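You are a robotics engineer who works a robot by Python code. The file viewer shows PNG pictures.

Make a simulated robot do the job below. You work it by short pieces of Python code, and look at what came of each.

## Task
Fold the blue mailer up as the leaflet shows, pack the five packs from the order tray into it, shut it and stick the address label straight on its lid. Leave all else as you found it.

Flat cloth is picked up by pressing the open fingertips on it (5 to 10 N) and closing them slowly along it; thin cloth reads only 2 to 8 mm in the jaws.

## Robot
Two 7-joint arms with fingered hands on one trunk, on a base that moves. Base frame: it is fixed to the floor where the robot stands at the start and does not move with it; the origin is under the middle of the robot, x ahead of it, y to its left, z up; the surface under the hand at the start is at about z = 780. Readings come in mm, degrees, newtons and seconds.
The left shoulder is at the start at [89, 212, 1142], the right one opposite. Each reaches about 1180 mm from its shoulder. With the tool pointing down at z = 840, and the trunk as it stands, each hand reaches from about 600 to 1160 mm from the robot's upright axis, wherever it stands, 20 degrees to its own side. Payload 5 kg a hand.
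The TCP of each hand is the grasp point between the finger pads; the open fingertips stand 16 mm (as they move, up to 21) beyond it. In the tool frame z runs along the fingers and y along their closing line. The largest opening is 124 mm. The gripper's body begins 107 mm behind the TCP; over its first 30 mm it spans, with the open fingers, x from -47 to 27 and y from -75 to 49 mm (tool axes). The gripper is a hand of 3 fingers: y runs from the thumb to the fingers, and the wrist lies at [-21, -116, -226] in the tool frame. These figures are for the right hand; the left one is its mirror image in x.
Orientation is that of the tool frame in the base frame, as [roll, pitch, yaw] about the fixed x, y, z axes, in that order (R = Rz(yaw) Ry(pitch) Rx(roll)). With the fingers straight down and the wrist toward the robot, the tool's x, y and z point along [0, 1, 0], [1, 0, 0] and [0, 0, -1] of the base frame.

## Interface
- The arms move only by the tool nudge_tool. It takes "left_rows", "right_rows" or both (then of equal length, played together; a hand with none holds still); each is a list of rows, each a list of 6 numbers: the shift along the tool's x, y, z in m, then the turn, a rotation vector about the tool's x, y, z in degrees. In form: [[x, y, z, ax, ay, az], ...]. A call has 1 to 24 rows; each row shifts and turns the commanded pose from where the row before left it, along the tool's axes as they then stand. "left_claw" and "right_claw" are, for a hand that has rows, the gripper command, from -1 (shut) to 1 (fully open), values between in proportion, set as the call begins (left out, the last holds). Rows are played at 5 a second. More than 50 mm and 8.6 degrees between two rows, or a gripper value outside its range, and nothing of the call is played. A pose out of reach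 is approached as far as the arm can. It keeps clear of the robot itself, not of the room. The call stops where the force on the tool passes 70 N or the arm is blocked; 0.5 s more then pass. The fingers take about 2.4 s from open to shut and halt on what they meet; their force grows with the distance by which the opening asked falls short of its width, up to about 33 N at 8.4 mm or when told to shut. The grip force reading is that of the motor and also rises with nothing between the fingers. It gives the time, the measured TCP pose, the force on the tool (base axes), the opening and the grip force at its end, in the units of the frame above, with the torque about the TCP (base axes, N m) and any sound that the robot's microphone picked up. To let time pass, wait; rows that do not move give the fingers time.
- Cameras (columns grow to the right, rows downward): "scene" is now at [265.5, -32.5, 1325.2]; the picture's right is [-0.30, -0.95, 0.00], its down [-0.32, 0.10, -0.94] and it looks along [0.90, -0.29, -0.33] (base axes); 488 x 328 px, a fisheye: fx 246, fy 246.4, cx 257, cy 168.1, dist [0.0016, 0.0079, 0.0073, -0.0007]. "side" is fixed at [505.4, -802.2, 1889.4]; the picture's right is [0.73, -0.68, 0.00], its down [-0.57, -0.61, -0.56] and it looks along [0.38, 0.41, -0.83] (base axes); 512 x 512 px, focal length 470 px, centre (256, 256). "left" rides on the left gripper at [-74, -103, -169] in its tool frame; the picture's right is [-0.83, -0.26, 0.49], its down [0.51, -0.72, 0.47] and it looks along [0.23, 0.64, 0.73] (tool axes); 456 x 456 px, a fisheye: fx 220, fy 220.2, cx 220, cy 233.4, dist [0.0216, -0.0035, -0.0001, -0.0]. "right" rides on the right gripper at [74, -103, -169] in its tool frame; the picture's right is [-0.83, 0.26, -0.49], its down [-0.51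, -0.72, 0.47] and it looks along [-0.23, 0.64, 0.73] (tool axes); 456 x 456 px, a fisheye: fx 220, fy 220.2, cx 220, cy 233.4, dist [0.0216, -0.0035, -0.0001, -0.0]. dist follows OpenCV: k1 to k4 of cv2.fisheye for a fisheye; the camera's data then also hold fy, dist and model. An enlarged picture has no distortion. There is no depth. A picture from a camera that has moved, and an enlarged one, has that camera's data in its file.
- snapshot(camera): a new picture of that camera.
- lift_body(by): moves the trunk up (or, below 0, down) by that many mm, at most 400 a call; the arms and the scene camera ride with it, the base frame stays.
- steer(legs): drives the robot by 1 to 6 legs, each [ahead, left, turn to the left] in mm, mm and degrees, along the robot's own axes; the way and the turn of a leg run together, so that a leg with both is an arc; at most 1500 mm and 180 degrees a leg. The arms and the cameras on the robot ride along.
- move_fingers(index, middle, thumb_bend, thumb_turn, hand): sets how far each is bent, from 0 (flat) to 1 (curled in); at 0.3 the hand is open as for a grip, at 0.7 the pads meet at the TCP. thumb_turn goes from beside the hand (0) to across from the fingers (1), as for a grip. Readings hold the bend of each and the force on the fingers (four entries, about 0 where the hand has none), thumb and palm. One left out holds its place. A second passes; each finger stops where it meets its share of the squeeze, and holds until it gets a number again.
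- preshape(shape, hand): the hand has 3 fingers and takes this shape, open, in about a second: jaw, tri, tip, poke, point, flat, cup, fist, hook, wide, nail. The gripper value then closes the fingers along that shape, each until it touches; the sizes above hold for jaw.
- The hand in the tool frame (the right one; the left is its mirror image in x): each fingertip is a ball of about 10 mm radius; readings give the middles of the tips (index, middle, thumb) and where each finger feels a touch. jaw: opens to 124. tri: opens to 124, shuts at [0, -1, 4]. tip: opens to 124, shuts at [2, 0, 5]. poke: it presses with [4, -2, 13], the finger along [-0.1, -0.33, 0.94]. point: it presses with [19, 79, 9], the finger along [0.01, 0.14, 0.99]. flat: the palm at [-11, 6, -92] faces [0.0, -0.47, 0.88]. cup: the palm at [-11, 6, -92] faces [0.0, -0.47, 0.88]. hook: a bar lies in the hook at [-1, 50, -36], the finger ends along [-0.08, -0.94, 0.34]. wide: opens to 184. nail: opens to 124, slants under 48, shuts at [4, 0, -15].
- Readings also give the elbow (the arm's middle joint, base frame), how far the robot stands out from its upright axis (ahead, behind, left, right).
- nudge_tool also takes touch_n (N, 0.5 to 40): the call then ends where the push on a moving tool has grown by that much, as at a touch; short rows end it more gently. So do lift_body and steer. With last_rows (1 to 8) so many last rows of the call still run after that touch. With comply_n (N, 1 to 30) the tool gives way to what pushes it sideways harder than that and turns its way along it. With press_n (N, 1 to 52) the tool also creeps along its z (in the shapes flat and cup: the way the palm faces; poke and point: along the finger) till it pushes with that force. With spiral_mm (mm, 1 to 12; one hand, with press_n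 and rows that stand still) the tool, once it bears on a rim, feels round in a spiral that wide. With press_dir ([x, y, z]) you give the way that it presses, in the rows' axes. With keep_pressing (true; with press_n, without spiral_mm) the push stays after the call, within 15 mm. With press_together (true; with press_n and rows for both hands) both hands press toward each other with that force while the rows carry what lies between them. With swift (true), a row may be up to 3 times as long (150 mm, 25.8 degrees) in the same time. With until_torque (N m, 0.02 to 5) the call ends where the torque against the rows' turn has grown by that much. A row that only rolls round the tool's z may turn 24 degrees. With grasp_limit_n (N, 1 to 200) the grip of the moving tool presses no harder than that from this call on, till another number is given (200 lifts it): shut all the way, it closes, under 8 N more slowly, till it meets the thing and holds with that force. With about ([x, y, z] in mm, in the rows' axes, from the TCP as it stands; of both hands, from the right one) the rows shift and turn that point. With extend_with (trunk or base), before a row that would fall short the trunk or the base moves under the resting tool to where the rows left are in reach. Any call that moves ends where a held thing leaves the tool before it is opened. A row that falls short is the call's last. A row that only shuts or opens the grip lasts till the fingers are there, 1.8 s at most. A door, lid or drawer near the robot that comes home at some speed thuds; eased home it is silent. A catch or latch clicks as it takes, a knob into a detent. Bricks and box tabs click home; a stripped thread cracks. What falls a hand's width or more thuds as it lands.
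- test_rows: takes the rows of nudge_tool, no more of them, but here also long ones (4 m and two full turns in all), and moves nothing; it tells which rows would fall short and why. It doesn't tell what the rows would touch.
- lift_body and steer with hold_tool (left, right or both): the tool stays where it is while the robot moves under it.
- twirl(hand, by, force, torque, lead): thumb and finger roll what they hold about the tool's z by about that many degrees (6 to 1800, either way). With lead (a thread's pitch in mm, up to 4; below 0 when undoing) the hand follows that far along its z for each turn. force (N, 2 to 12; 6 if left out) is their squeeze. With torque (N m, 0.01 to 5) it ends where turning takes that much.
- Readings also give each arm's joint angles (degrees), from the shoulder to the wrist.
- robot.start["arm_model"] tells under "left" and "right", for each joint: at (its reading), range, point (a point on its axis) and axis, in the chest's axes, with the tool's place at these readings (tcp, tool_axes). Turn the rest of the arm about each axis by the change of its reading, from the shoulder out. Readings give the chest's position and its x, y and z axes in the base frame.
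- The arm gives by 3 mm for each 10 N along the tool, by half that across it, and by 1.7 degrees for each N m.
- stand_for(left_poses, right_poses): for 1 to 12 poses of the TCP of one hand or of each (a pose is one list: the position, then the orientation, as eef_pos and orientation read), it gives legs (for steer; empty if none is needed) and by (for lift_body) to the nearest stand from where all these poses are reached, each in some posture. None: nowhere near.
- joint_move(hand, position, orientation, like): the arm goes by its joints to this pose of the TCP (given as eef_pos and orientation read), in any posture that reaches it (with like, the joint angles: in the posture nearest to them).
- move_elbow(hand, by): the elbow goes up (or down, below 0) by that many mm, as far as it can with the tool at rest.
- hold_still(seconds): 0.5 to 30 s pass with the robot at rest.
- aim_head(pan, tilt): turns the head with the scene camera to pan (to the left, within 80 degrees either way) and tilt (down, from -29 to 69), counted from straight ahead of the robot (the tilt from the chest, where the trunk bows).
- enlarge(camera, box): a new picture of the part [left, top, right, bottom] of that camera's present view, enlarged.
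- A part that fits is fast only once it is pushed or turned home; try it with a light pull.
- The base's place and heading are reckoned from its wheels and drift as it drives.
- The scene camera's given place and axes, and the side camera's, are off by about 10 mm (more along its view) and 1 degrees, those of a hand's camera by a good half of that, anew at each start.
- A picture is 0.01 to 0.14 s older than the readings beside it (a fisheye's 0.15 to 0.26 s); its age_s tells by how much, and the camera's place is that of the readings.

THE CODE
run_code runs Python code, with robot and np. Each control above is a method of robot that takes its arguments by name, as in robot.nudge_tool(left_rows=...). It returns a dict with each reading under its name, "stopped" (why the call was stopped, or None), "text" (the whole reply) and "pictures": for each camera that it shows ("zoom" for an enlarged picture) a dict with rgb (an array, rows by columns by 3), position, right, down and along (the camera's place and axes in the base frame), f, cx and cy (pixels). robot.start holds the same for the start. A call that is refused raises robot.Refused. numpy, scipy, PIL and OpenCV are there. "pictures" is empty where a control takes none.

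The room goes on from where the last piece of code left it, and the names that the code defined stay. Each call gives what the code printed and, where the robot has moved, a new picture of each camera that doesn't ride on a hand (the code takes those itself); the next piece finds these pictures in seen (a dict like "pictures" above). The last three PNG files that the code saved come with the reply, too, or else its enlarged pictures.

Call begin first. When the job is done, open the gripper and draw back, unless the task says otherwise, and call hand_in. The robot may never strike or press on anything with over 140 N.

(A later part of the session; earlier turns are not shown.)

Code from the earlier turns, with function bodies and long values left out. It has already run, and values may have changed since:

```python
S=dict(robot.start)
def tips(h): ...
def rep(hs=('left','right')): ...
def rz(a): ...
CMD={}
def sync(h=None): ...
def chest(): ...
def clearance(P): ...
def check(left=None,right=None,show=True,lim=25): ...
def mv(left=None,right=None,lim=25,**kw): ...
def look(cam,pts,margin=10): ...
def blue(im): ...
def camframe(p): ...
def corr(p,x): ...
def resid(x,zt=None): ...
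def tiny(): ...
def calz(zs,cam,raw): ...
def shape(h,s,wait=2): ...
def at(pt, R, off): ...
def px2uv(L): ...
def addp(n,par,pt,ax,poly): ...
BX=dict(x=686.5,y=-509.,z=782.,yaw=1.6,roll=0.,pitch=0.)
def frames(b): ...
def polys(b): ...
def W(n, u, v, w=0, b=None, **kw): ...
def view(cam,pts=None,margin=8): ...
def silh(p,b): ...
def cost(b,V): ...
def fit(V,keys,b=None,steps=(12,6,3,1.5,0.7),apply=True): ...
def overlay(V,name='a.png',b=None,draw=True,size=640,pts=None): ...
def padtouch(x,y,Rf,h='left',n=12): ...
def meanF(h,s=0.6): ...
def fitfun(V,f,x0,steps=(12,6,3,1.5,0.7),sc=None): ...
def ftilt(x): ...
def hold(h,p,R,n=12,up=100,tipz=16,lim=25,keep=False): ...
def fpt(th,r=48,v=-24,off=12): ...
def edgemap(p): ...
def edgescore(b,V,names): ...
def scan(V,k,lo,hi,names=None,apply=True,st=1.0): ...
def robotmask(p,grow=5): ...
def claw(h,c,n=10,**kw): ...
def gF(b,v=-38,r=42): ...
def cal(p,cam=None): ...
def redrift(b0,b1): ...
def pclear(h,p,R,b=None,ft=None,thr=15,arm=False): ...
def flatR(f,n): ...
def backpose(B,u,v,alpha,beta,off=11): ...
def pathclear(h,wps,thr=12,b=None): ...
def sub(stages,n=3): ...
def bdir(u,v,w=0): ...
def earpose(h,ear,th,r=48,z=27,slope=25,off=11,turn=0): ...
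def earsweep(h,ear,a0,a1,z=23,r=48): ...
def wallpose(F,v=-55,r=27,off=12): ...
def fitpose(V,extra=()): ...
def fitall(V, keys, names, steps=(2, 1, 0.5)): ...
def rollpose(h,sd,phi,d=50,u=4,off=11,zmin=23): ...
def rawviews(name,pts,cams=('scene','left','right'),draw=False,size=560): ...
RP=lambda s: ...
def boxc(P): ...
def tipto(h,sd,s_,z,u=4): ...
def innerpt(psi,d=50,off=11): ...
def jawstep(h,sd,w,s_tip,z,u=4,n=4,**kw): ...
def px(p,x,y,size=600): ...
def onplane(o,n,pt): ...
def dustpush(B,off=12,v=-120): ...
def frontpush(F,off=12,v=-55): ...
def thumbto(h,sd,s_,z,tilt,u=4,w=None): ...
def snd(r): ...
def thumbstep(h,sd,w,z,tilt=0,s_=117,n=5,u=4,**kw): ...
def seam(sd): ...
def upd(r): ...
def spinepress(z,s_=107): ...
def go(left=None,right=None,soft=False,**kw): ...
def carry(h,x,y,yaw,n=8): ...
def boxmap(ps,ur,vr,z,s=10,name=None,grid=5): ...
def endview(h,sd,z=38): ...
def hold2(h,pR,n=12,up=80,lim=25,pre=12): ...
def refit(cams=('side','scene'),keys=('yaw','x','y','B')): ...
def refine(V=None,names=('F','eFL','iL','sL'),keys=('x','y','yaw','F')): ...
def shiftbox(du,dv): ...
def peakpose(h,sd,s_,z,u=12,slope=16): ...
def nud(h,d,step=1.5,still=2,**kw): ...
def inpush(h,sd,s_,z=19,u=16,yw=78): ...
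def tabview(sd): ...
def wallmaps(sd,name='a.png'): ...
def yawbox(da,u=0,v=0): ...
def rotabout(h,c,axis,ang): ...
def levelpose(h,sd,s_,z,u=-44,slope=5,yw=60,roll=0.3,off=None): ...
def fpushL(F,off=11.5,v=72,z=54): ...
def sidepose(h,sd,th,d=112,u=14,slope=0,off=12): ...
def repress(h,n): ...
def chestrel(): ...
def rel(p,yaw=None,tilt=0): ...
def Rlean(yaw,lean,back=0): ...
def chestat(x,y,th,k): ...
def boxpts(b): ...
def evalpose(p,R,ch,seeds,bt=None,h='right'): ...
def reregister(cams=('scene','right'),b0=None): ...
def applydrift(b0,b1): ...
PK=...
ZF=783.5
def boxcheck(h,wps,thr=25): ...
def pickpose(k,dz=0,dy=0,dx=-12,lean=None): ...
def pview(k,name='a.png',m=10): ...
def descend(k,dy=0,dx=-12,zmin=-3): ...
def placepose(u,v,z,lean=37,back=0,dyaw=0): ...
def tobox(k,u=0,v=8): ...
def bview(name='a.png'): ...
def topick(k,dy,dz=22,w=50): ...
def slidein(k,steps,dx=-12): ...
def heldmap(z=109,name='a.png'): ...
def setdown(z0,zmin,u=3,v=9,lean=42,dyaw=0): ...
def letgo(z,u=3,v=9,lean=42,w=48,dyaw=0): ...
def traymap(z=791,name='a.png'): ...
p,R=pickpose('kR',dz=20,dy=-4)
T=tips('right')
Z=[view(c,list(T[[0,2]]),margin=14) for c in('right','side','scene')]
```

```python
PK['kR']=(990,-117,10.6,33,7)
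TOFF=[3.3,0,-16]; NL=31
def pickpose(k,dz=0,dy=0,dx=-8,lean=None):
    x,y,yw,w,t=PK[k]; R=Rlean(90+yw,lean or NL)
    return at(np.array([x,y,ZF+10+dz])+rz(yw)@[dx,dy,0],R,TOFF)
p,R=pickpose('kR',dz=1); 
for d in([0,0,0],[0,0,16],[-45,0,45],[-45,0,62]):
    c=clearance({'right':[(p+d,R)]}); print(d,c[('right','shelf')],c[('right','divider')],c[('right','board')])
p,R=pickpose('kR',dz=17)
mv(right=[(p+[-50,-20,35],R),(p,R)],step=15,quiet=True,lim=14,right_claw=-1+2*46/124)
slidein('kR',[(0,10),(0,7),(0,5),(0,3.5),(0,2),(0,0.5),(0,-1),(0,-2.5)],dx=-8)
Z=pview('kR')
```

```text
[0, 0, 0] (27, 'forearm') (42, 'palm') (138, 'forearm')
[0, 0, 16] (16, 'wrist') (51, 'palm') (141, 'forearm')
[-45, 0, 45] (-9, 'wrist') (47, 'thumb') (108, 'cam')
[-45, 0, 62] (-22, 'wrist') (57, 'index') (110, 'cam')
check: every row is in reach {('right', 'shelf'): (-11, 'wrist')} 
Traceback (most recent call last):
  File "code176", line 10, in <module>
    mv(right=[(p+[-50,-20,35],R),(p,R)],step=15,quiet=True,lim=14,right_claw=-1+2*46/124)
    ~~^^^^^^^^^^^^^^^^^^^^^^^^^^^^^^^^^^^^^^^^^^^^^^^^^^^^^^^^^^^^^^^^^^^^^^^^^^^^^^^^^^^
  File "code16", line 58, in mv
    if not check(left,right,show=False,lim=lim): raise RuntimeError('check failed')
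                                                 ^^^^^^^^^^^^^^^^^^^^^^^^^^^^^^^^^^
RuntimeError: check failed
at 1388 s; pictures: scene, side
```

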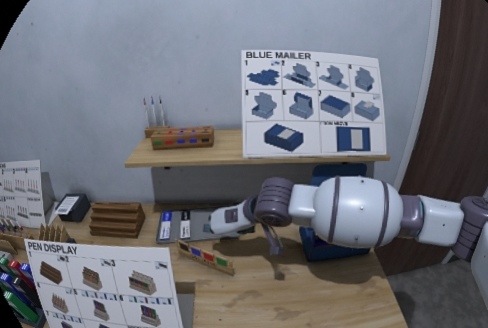

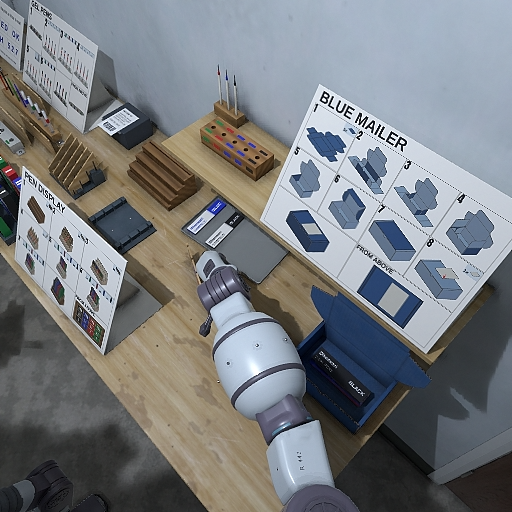

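```python
NL=36
def nailway(k,dy=0,dx=-8):
    return [(np.array([880,-300,885.]),Rlean(90,45)),pickpose(k,dz=48,dy=-45,dx=-45,lean=45),pickpose(k,dz=24,dy=dy-8,dx=dx-6,lean=42),pickpose(k,dz=15,dy=dy,dx=dx)]
wps=nailway('kR'); print(check(right=wps+[pickpose('kR',dz=0)],lim=12))
mv(right=wps,step=15,astep=3,quiet=True,lim=12,right_claw=-1+2*46/124)
slidein('kR',[(0,10),(0,7),(0,5),(0,3.5),(0,2),(0,0.5),(0,-1),(0,-2.5)],dx=-8)
Z=pview('kR')
```

```text
check: every row is in reach {('right', 'shelf'): (24, 'wrist'), ('right', 'divider'): (29, 'cam'), ('right', 'table'): (51, 'palm')} {'right': (array([ 100.,    6., -100.,   60.,   91.,  -23.,  -63.]), 0, array([ 647., -586., 1116.]))}
True
0 10 [ 0.1  0.2 -0.1] [0.0, 0.0, 0.0, 0.1, 0.1, 0.0] [[977.0, -86.0, 804.0], [989.0, -152.0, 805.0]] None
0 7 [ 0.2 -0.  -0.1] [0.1, 0.0, 0.0, 0.0, 0.1, 0.0] [[977.0, -85.0, 801.0], [988.0, -150.0, 802.0]] None
0 5 [ 0.6 -0.3  0. ] [0.0, 0.1, 0.0, 0.0, 0.0, 0.0] [[977.0, -85.0, 798.0], [988.0, -151.0, 798.0]] None
0 3.5 [ 0.3 -0.2 -0.4] [0.0, 0.1, 0.1, 0.1, 0.0, 0.0] [[977.0, -85.0, 798.0], [988.0, -150.0, 798.0]] None
0 2 [ 0.4 -0.4  0.7] [0.9, 0.1, 0.1, 0.0, 0.0, 0.0] [[978.0, -84.0, 796.0], [989.0, -149.0, 797.0]] [[7.9, 27.3, -4.0], None, None]
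0 0.5 [-0.4  0.1  3.8] [4.1, 0.1, 0.1, 0.0, 0.1, 0.1] [[978.0, -84.0, 796.0], [988.0, -150.0, 796.0]] [[7.3, 28.1, -4.1], None, None]
at 1398 s; pictures: scene, side, a.png
```

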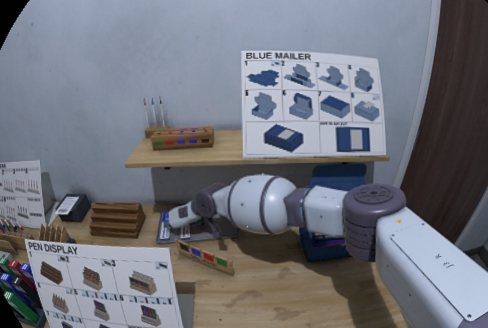

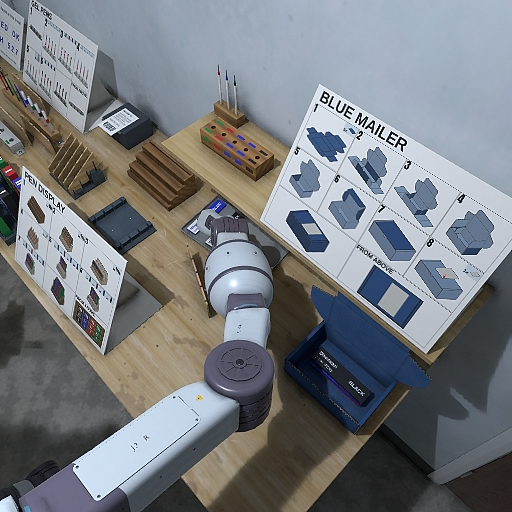

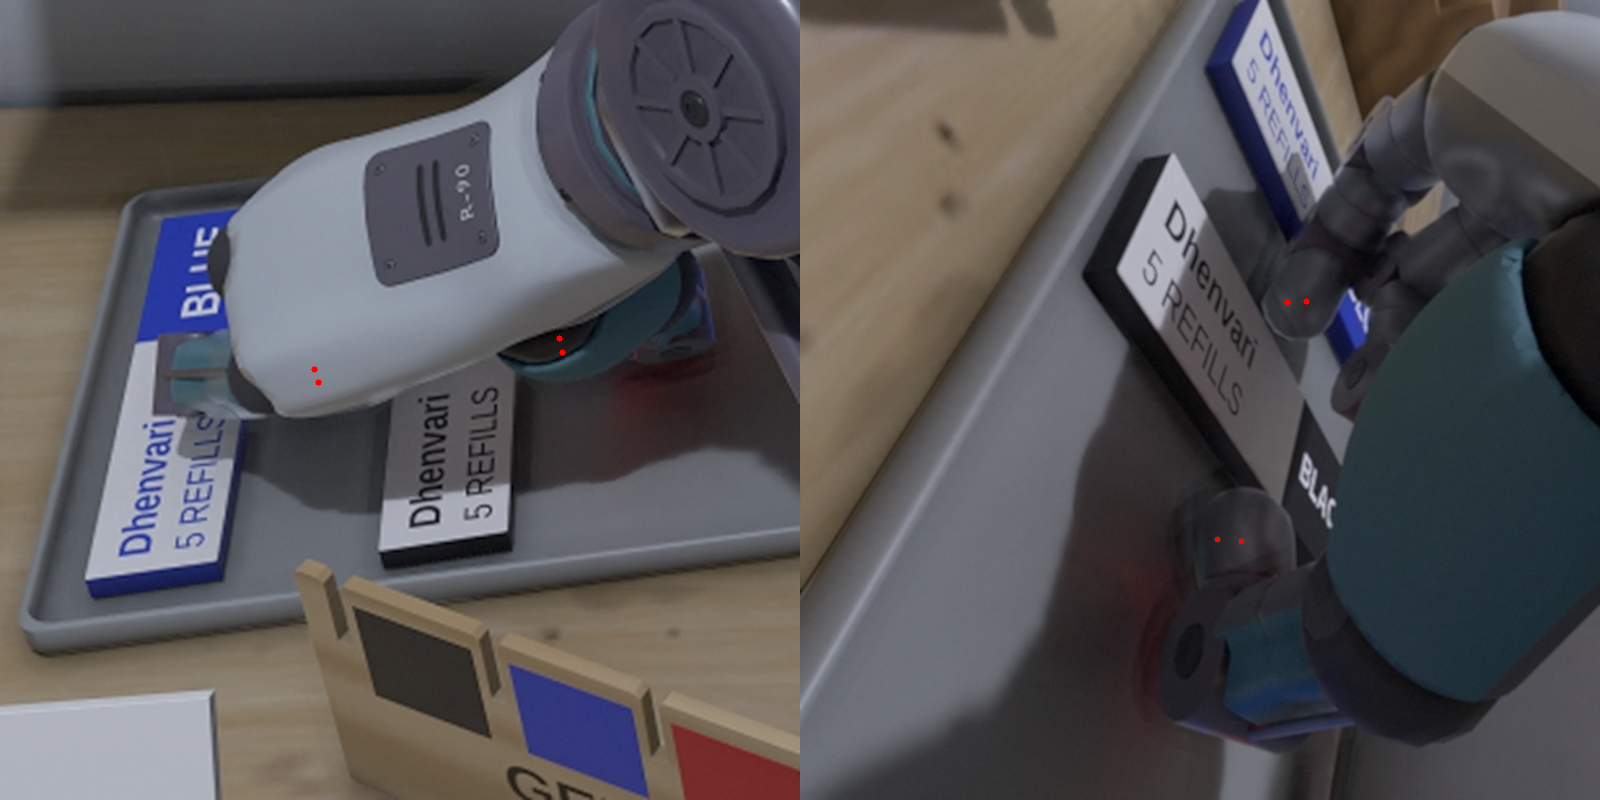

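```python
pd=[float(x) for x in CMD['right'][1].T@[0,0,-1]]
claw('right',-1,n=14,grasp_limit_n=7,press_n=4,press_dir=pd); print(S['right_touch'],S['right_contact_force']); sync('right')
Z=pview('kR','b.png')
go(right=(CMD['right'][0]+[0,0,15],None),step=3,quiet=True,soft=True); print(S['stopped'],S['right_width'],S['right_finger forces'],meanF('right'),S['right_touch'])
Z=pview('kR')
```

```text
right claw -1 w 27.8 grip 7.1 [[5.2, 23.6, -15.1], [-12.0, -3.9, -71.1], [3.2, -24.8, -16.4]] [8.8, 0.0, 0.0, 0.0, 6.9, 0.0] None
[[5.1, 17.1, -8.2], None, [2.6, -18.0, -8.9]] [-0.4, -0.5, 3.8]
None 24.6 [3.3, 0.0, 0.1, 0.1, 3.2, 0.0] [ 0.2  0.7 -0.2] [[5.6, 15.8, -4.0], None, [7.7, -18.1, -6.5]]
at 1403 s; pictures: scene, side, b.png, a.png
```

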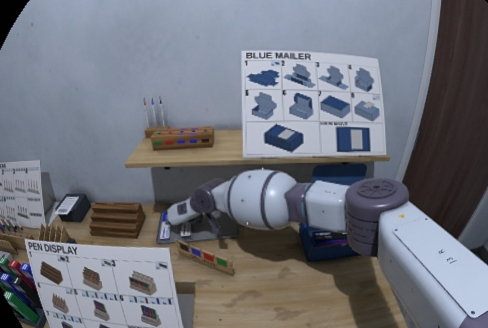

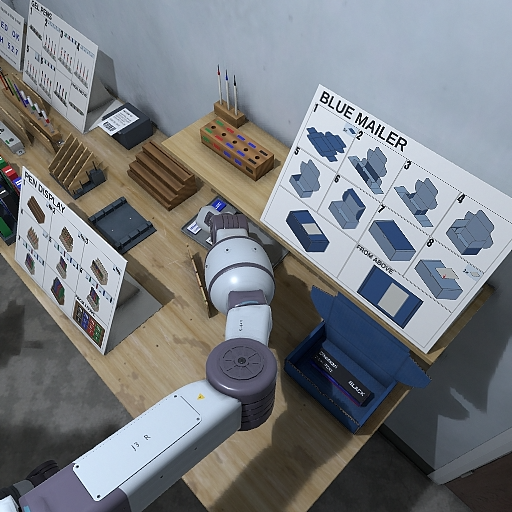

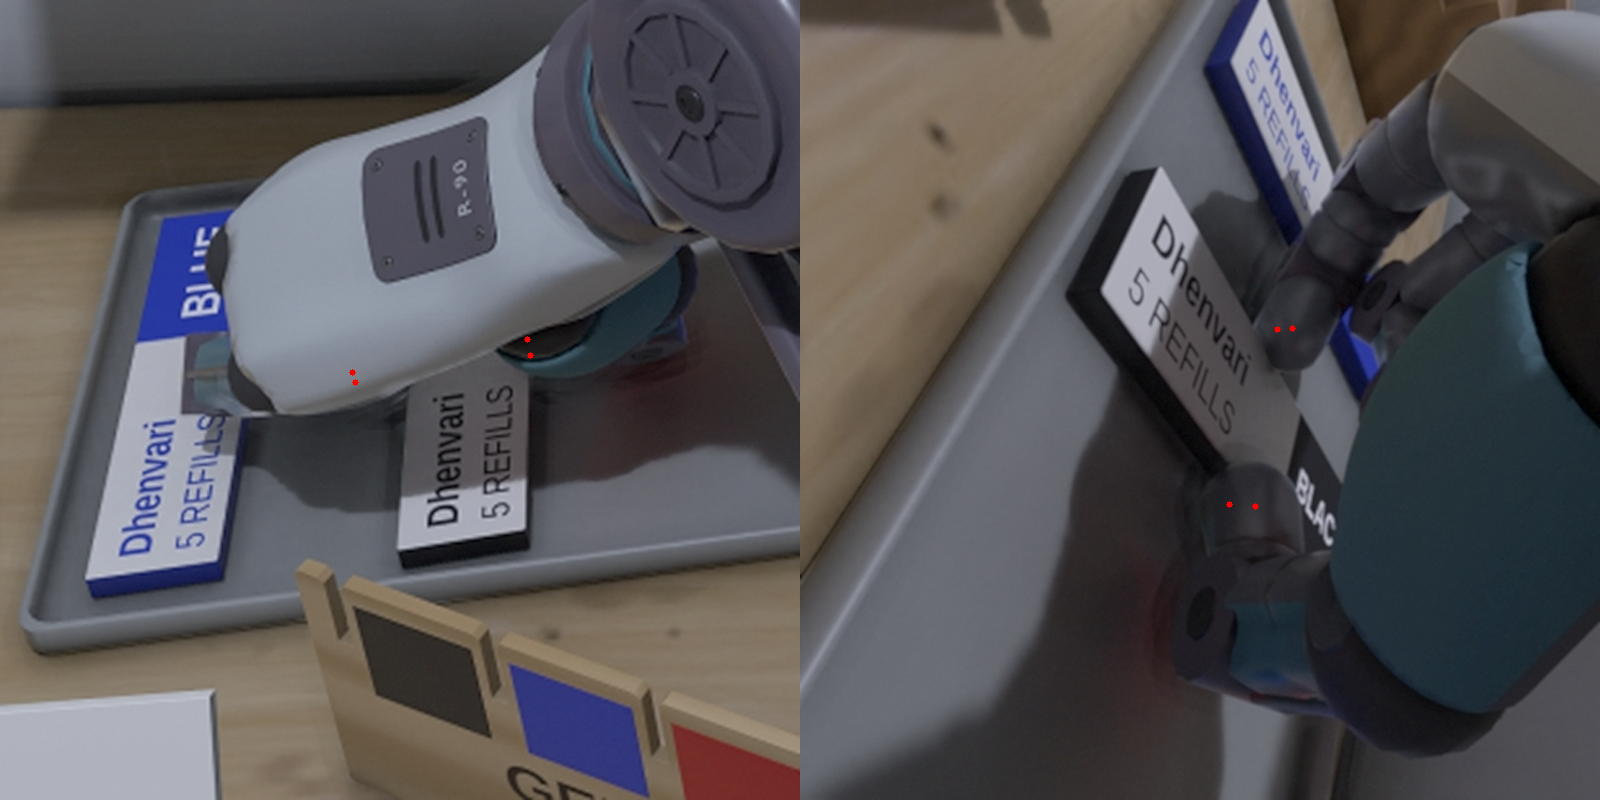

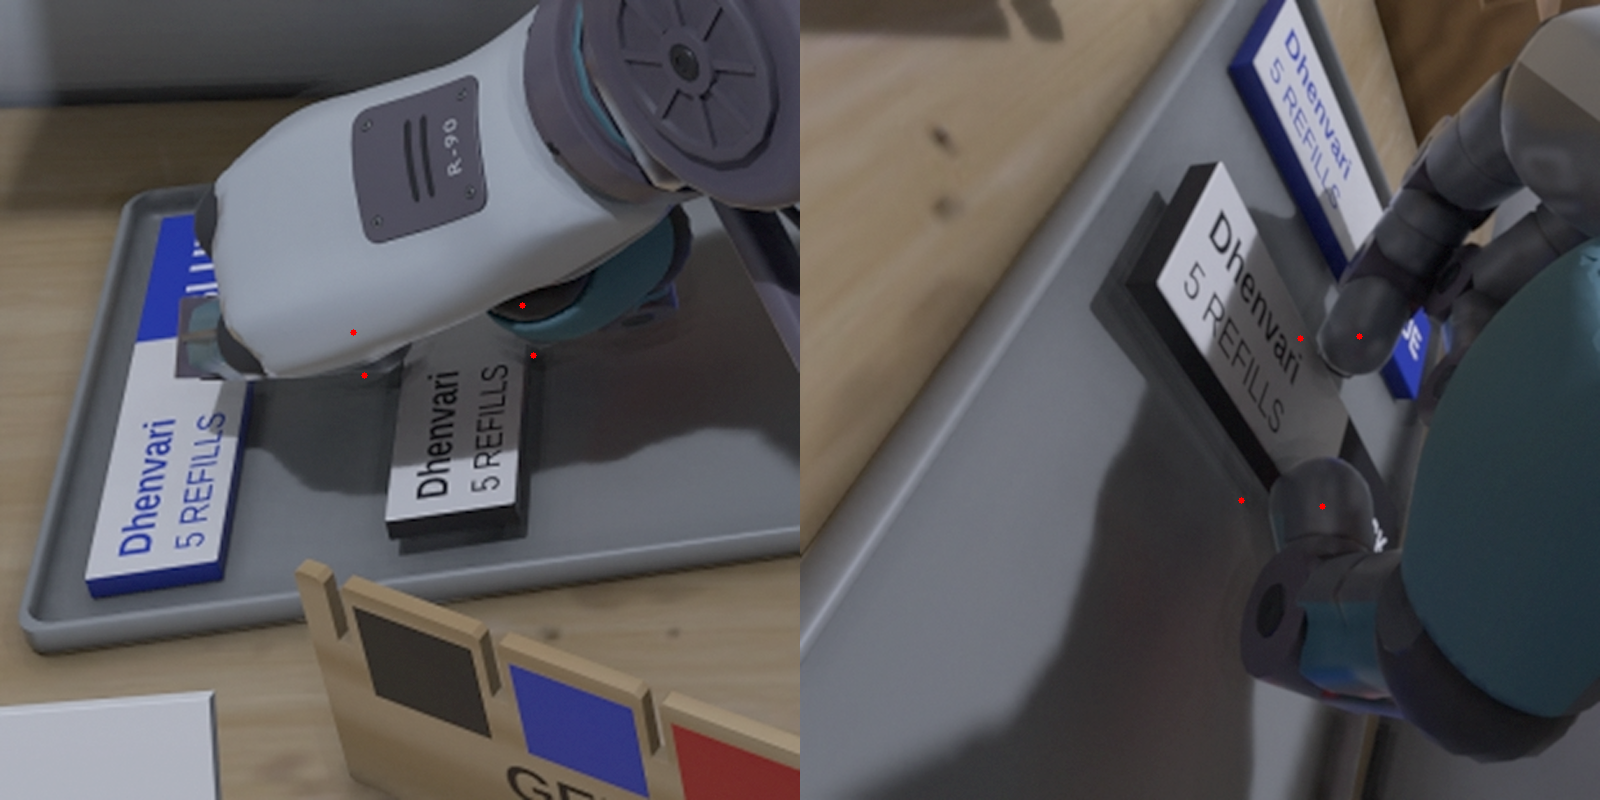

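```python
def placepose(u,v,z,lean=37,back=0,dyaw=0): return at(W('base',u,v,z),Rlean(BX['yaw']+dyaw,lean,back),TOFF)
def nailout(k,u=2,v=6,dy=0):
    wps=[pickpose(k,dz=27,dy=dy-12,dx=-16,lean=41),pickpose(k,dz=52,dy=dy-50,dx=-45,lean=45),(np.array([885,-310,880.]),Rlean(90,44))]
    mv(right=wps,step=8,astep=2,quiet=True,lim=12); print(S['right_width'],S['right_finger forces'],S['right_touch'])
    wps=[(np.array([820,-450,890.]),Rlean(45,38)),placepose(-25,45,115,NL,dyaw=5),placepose(u,v,100,NL)]
    print(boxcheck('right',wps,25)); mv(right=wps,step=12,astep=3,quiet=True,lim=15); print(S['right_width'],S['right_finger forces'],S['right_touch'])
nailout('kR',u=0); rep('right'); heldmap(92)
```

```text
24.8 [3.2, 0.0, 0.0, 0.0, 3.3, 0.1] [[6.2, 16.2, -3.6], None, [7.7, -17.7, -6.7]]
{'palm': 14, 'index': 13, 'middle': 13}
24.6 [4.4, 0.1, 0.0, 0.0, 4.3, 0.1] [[5.6, 15.3, -4.3], None, [8.2, -16.9, -5.9]]
t 1417.9 stopped: None []
  right pos [ 898.3 -643.2  869.1] ori [-179.8   36.    93.3] F [ 1.1 -0.4  0.4] T [0.03, 0.01, 0.02] w 24.6 ff [4.4, 0.1, 0.0, 0.0, 4.3, 0.1] elbow [ 509.8 -886.4 1075.6] q [ 83.   45.  -70.9 104.4  17.5 -91.7  40. ]
at 1418 s; pictures: scene, side, a.png
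```

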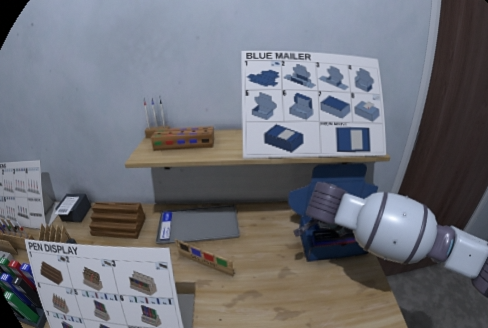

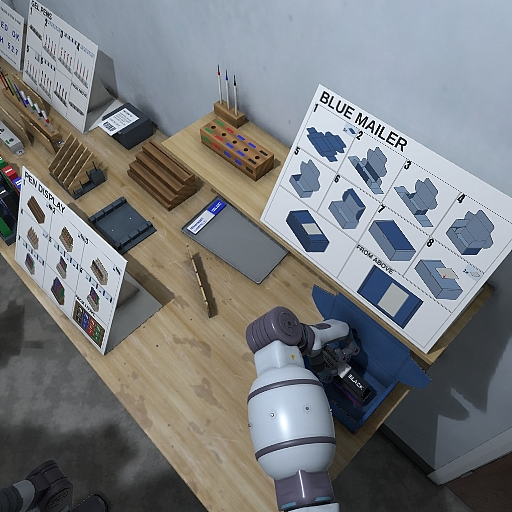

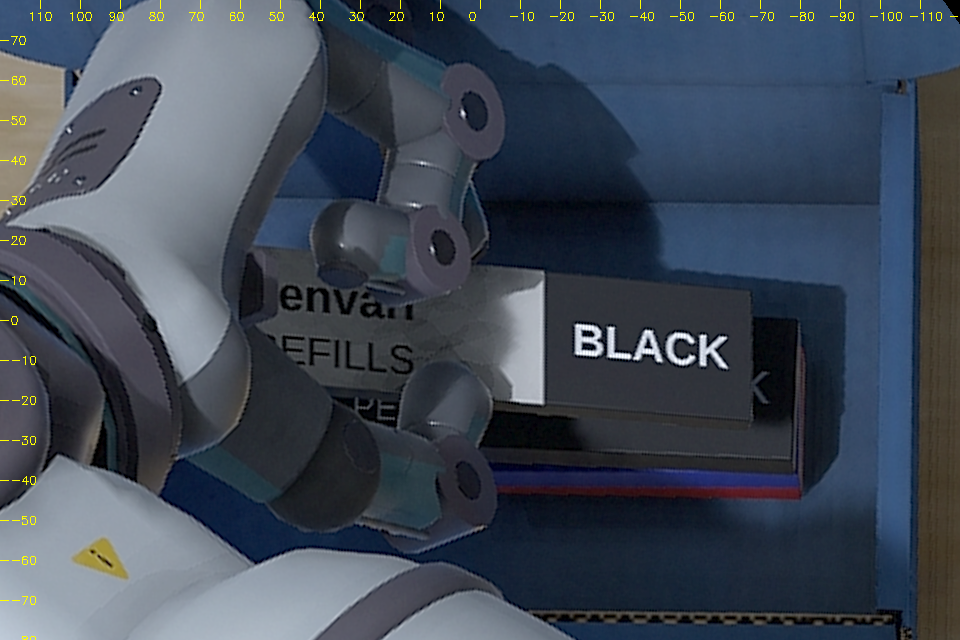

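```python
def setdown2(z0,zmin,u,v,dyaw,back=-10):
    mv(right=[placepose(u,v,z0+14,NL,back,dyaw)],step=6,astep=2,quiet=True,lim=15)
    for z in np.arange(z0,zmin-0.1,-2):
        r=go(right=placepose(u,v,z,NL,back,dyaw),step=4,astep=1,still=2,quiet=True,soft=True)
        F=np.array(S['right_mean force']); print(z,F.round(1),S['right_finger forces'],r['stopped'])
        if F[2]>0.9 or r['stopped']: break
    return z
def letgo2(z,u,v,dyaw,back=-10,w=40):
    claw('right',-1+2*w/124,n=7,grasp_limit_n=200)
    go(right=[placepose(u-1,v,z+18,NL,back,dyaw),placepose(u-10,v+6,104,NL,back)],step=6,quiet=True)
    mv(right=[placepose(-45,70,125,42,dyaw=15),(np.array([820,-440,895.]),Rlean(55,42))],step=20,quiet=True)
z=setdown2(62,50,7,3,3); Z=bview('b.png'); letgo2(z,7,3,3)
heldmap(47)
```

```text
62.0 [ 0.2  0.2 -0.2] [4.2, 0.0, 0.1, 0.1, 3.9, 0.0] None
60.0 [-0.  -0.3  2.1] [3.6, 0.0, 0.0, 0.0, 3.7, 0.1] None
right claw -0.3548387096774194 w 40.8 grip 0.0 [[4.1, 30.1, -15.1], [-13.5, -3.8, -57.5], [2.8, -30.1, -16.8]] [0.0, 0.0, 0.0, 0.0, 0.9, 0.0] None
at 1429 s; pictures: scene, side, b.png, a.png
```

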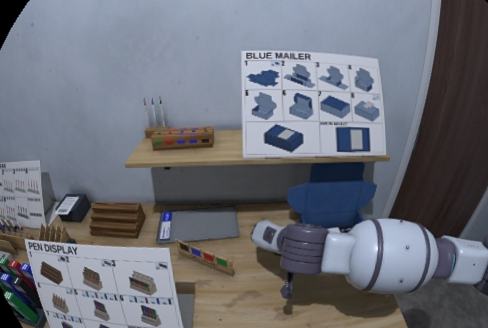

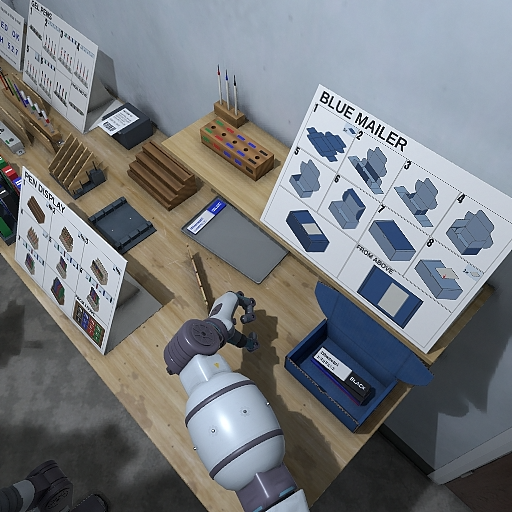

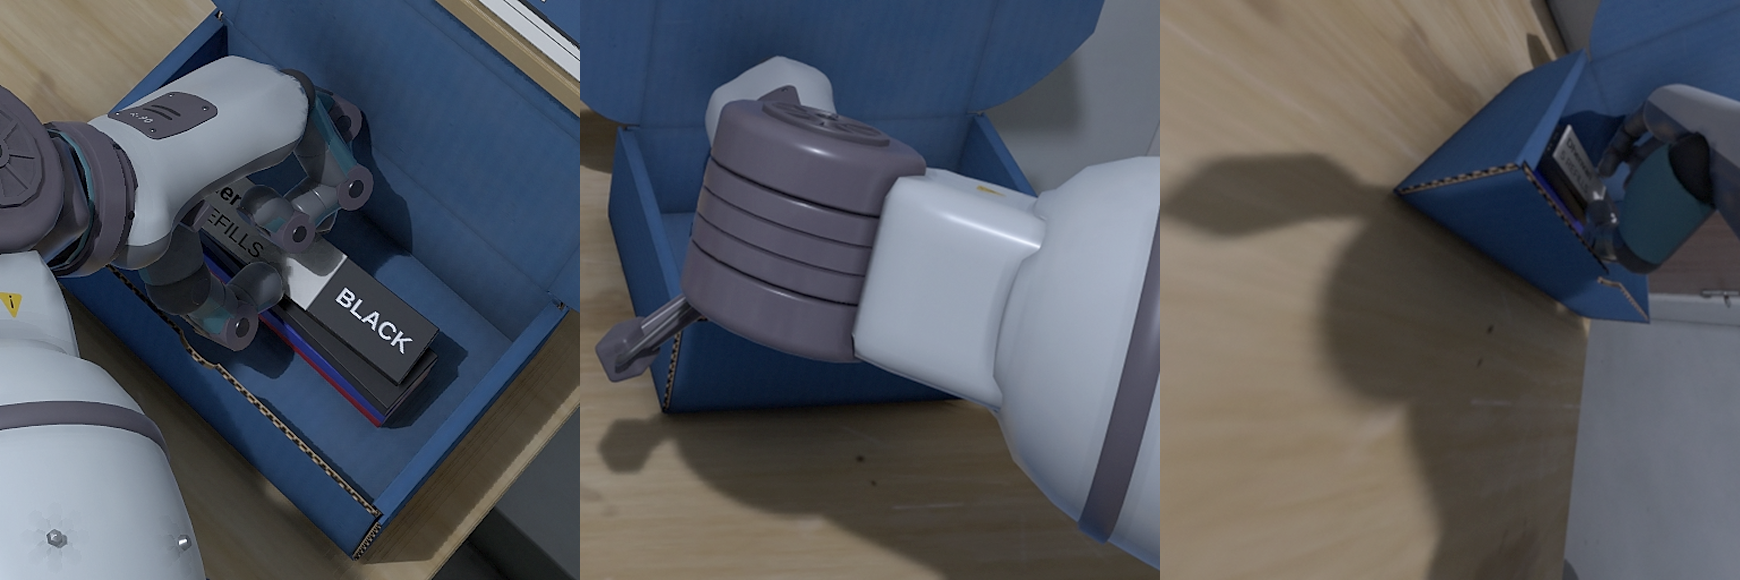

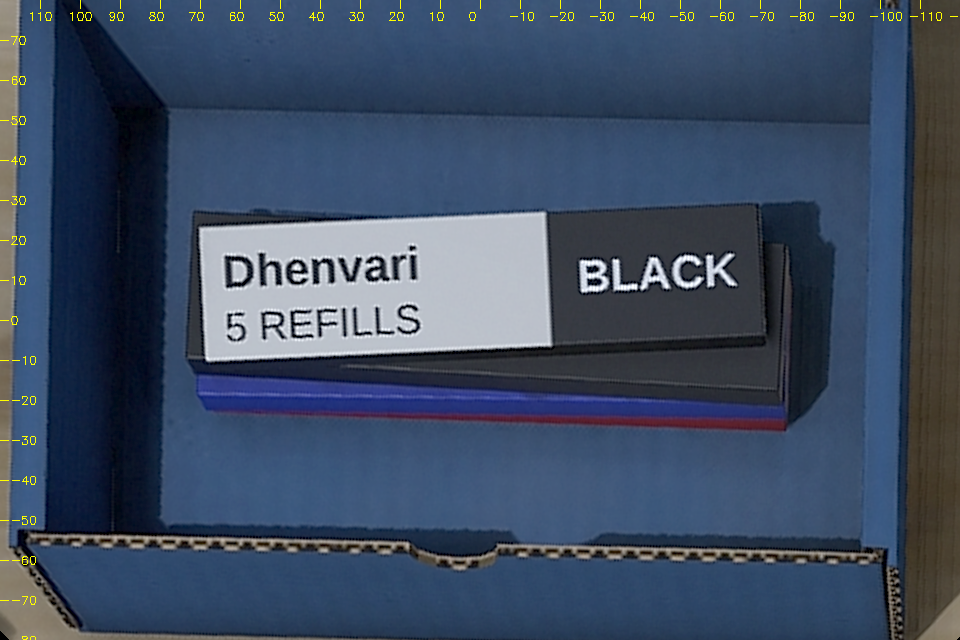

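```python
V=refit(cams=('side',),keys=('yaw','x','y','lid'))
shape('right','tip',1); claw('right',-1+2*50/124,n=8,grasp_limit_n=200)
TOFF=[0,0,4.3]; NL=41; PK['bR']=(983,-40,9.8,33,7)
wps=[(np.array([880,-300,890.]),Rlean(90,45)),pickpose('bR',dz=48,dy=-80,dx=-40,lean=45),pickpose('bR',dz=22,dy=-16.5,dx=-4,lean=42),pickpose('bR',dz=15,dy=-16.5,dx=-2)]
print(check(right=wps+[pickpose('bR',dz=5,dy=-16.5,dx=-2),pickpose('bR',dz=5,dy=-56,dx=-2)],lim=12))
mv(right=wps,step=15,astep=3,quiet=True,lim=12)
for dz in np.arange(12,3.9,-1):
    r=go(right=pickpose('bR',dz=dz,dy=-16.5,dx=-2),step=3,still=2,quiet=True)
    ff=S['right_finger forces']; print(dz,S['right_mean force'],ff,tips('right')[[0,2]].round(0).tolist(),S['right_touch'])
    if ff[0]>0.35: break
Z=pview('bR'); rep('right')
```

```text
{'yaw': 1.6, 'x': 905.7, 'y': -633.1, 'lid': 9.9}
right tip [[0.6, 66.1, 4.3], [-13.5, -3.8, -57.5], [0.5, -73.8, 2.3]]
right claw -0.19354838709677424 w 48.0 grip 0.0 [[0.6, 34.5, 4.6], [-13.5, -3.8, -57.5], [0.6, -35.6, 3.9]] [0.1, 0.0, 0.0, 0.0, 0.0, 0.0] None
check: every row is in reach {('right', 'board'): (86, 'forearm'), ('right', 'shelf'): (19, 'wrist'), ('right', 'divider'): (19, 'cam'), ('right', 'table'): (65, 'palm')} {'right': (array([ 100.,    6., -100.,   64.,   73.,  -20.,  -46.]), 0, array([ 649., -587., 1121.]))}
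True
12.0 [0.41, 0.05, 0.05] [0.1, 0.0, 0.0, 0.0, 0.1, 0.0] [[978.0, -23.0, 801.0], [989.0, -92.0, 802.0]] None
11.0 [0.61, -0.07, 0.72] [0.5, 0.1, 0.0, 0.1, 0.0, 0.0] [[978.0, -23.0, 801.0], [989.0, -92.0, 801.0]] [[5.4, 34.7, 12.2], None, None]
t 1443.4 stopped: None []
  right pos [980.9 -57.6 804.8] ori [ 179.7   41.1 -170.5] F [-0.2 -0.3  1.2] T [0.0, 0.0, -0.01] w 48.0 ff [0.5, 0.1, 0.0, 0.1, 0.0, 0.0] elbow [ 653.2 -549.6 1137.7] q [ 102.8    1.7 -105.2   61.3   73.3  -17.8  -40.5]
at 1443 s; pictures: scene, side, a.png
```

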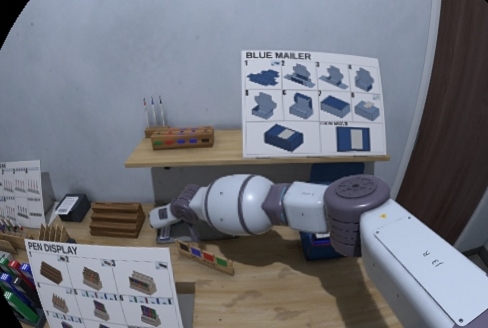

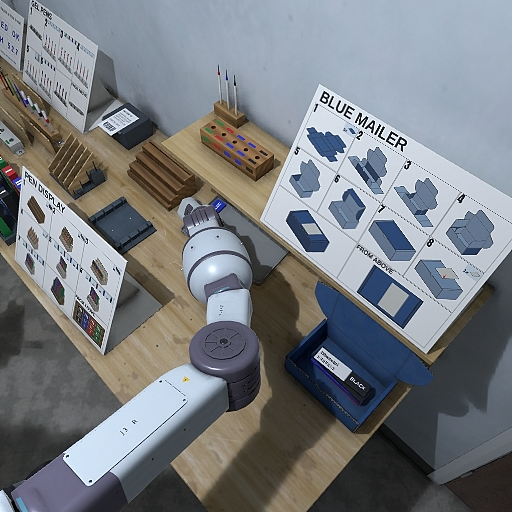

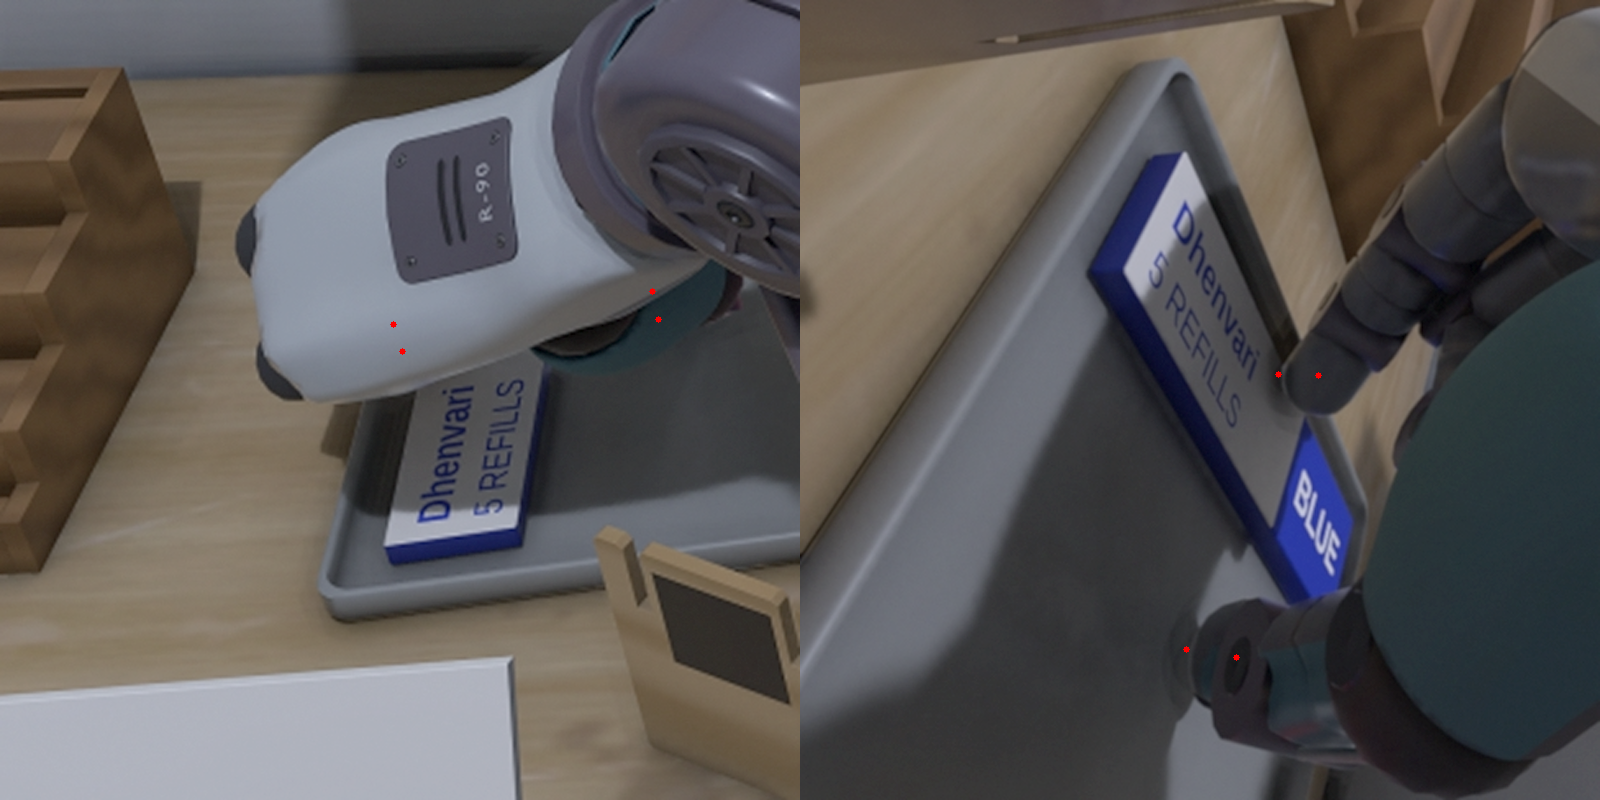

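```python
for dy in(-22,-30,-40):
    r=go(right=pickpose('bR',dz=10.5,dy=dy,dx=-2),step=2,still=2,quiet=True)
    print(dy,S['right_mean force'],S['right_finger forces'],tips('right')[[0,2]].round(0).tolist(),S['right_touch'])
Z=pview('bR')
```

```text
-22 [-0.04, 0.28, 0.49] [0.5, 0.0, 0.0, 0.0, 0.1, 0.1] [[977.0, -29.0, 803.0], [989.0, -98.0, 802.0]] [[5.3, 34.8, 13.0], None, None]
-30 [-0.03, -0.41, 0.14] [0.3, 0.1, 0.0, 0.0, 0.0, 0.0] [[981.0, -37.0, 801.0], [992.0, -107.0, 801.0]] [[5.8, 34.1, 12.1], None, None]
-40 [0.2, -0.19, 0.42] [0.5, 0.0, 0.0, 0.0, 0.1, 0.0] [[984.0, -47.0, 802.0], [994.0, -116.0, 802.0]] [[6.3, 34.5, 11.7], None, None]
at 1448 s; pictures: scene, side, a.png
```

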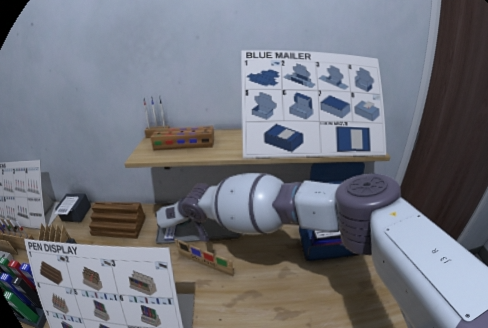

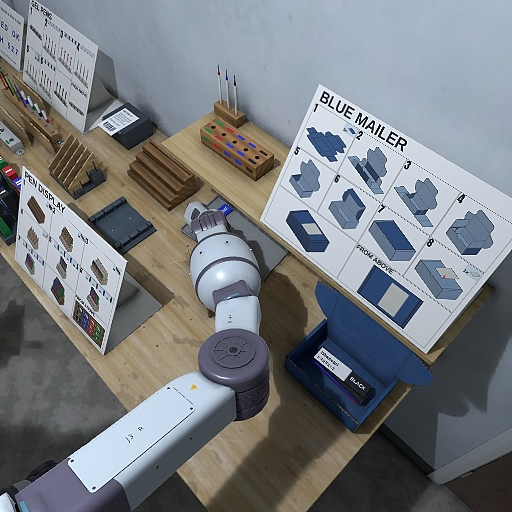

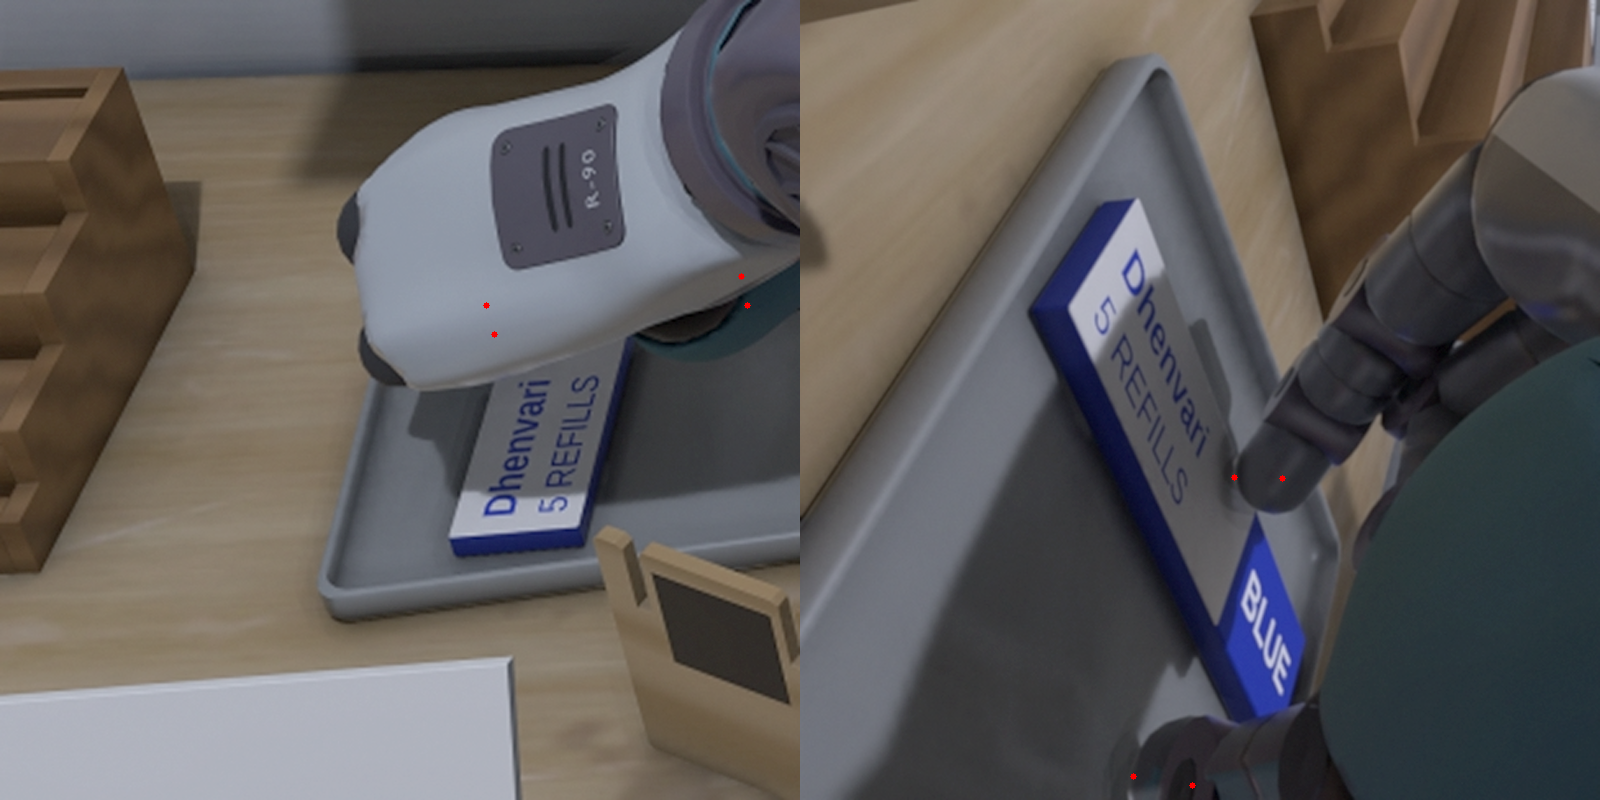

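```python
go(right=pickpose('bR',dz=14,dy=-37,dx=-2),step=2,quiet=True)
go(right=[pickpose('bR',dz=14,dy=-34,dx=-9),pickpose('bR',dz=9.5,dy=-34,dx=-9)],step=2,quiet=True)
for dy in(-45,-60,-75):
    r=go(right=pickpose('bR',dz=9.5,dy=dy,dx=-9),step=2,still=2,quiet=True)
    print(dy,S['right_mean force'],S['right_finger forces'],tips('right')[[0,2]].round(0).tolist(),S['right_touch'])
mv(right=[pickpose('bR',dz=22,dy=-73,dx=-12),pickpose('bR',dz=48,dy=-110,dx=-45,lean=45),(np.array([870,-330,885.]),Rlean(90,45))],quiet=True,lim=12,step=12)
shape('right','nail',1); claw('right',-1+2*46/124,n=8,grasp_limit_n=200)
traymap()
```

```text
-45 [0.17, 0.11, 0.88] [0.6, 0.1, 0.1, 0.0, 0.1, 0.0] [[977.0, -52.0, 802.0], [987.0, -122.0, 802.0]] [[6.4, 31.8, 11.7], None, None]
-60 [-0.16, -0.08, 0.58] [0.0, 0.0, 0.0, 0.0, 0.0, 0.1] [[979.0, -67.0, 801.0], [989.0, -136.0, 802.0]] None
-75 [0.13, 0.24, 2.02] [1.1, 0.0, 0.0, 0.0, 0.1, 0.0] [[981.0, -84.0, 800.0], [992.0, -153.0, 800.0]] [[4.9, 32.3, 10.8], None, None]
right nail [[0.1, 64.8, 4.8], [-13.5, -3.8, -57.5], [-0.9, -73.1, 2.1]]
right claw -0.25806451612903225 w 47.2 grip 0.0 [[2.9, 32.3, -13.1], [-13.5, -3.8, -57.5], [1.8, -33.8, -14.9]] [0.0, 0.0, 0.0, 0.0, 0.1, 0.0] None
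at 1467 s; pictures: scene, side, a.png
```

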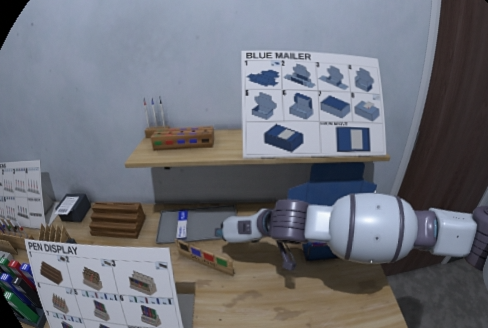

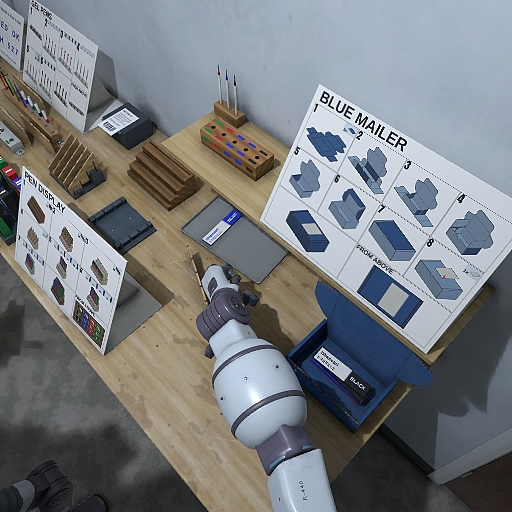

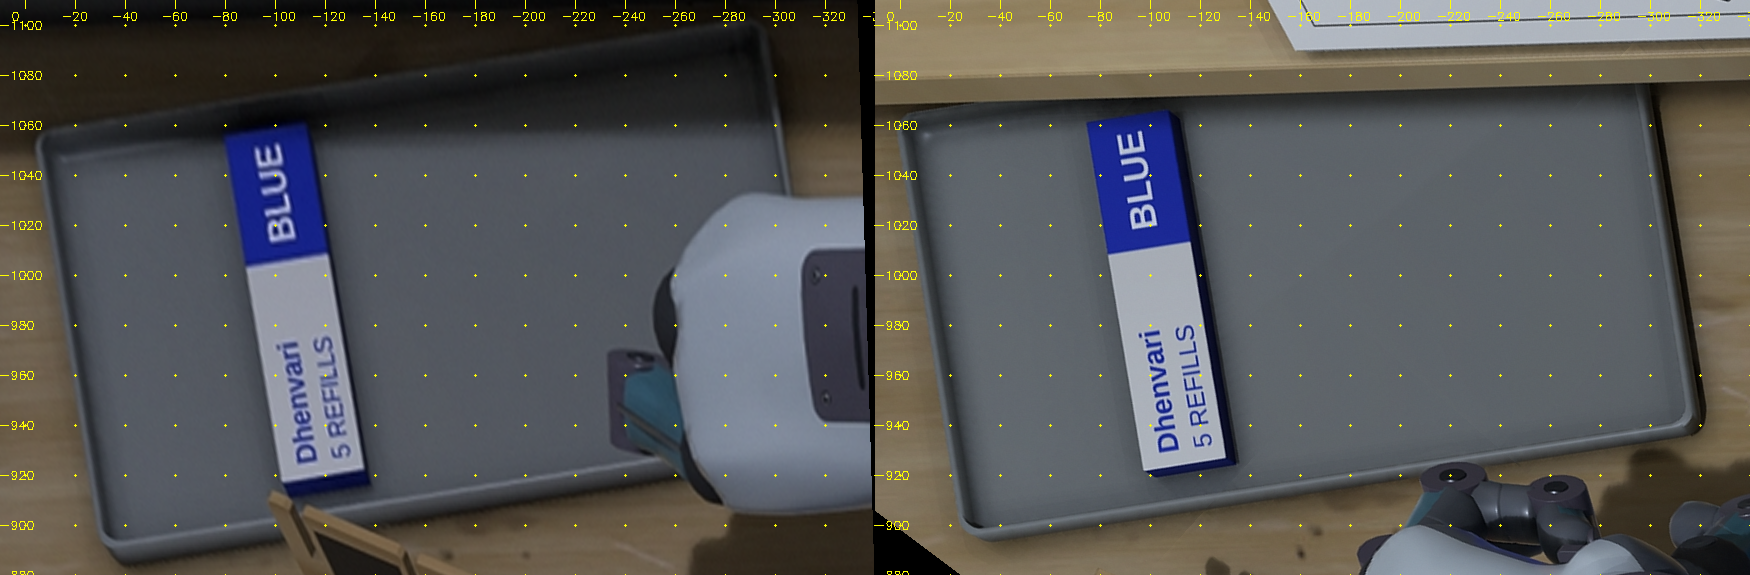

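```python
TOFF=[3.3,0,-16]; NL=36; PK['bR']=(992,-101.5,9.1,33,7)
wps=nailway('bR'); mv(right=wps,step=15,astep=3,quiet=True,lim=12,right_claw=-1+2*45/124)
slidein('bR',[(0,9),(0,5),(0,3.5),(0,2),(0,0.5),(0,-1),(0,-2.5)],dx=-7)
pd=[float(x) for x in CMD['right'][1].T@[0,0,-1]]
claw('right',-1,n=14,grasp_limit_n=7,press_n=4,press_dir=pd); print(S['right_touch'],S['right_contact_force']); sync('right')
go(right=(CMD['right'][0]+[0,0,15],None),step=3,quiet=True,soft=True); print(S['stopped'],S['right_width'],S['right_finger forces'],meanF('right'),S['right_touch'])
Z=pview('bR')
```

```text
0 9 [-0.1 -0.6 -0. ] [0.1, 0.0, 0.0, 0.0, 0.0, 0.0] [[981.0, -72.0, 800.0], [991.0, -136.0, 801.0]] None
0 5 [-0.1 -0.1  1.8] [1.8, 0.0, 0.0, 0.0, 0.0, 0.0] [[981.0, -72.0, 796.0], [991.0, -137.0, 796.0]] [[8.5, 27.4, -3.5], None, None]
right claw -1 w 27.1 grip 7.2 [[5.4, 22.8, -14.6], [-12.8, -3.2, -68.6], [3.4, -24.7, -15.9]] [8.0, 0.0, 0.0, 0.0, 6.3, 0.0] None
[[5.2, 17.0, -8.1], None, [2.4, -17.8, -9.4]] [0.5, 0.2, 3.8]
None 25.7 [3.0, 0.0, 0.0, 0.0, 3.0, 0.0] [ 0.1 -0.5  0.5] [[4.8, 16.7, -5.1], None, [4.7, -18.6, -6.0]]
at 1480 s; pictures: scene, side, a.png
```

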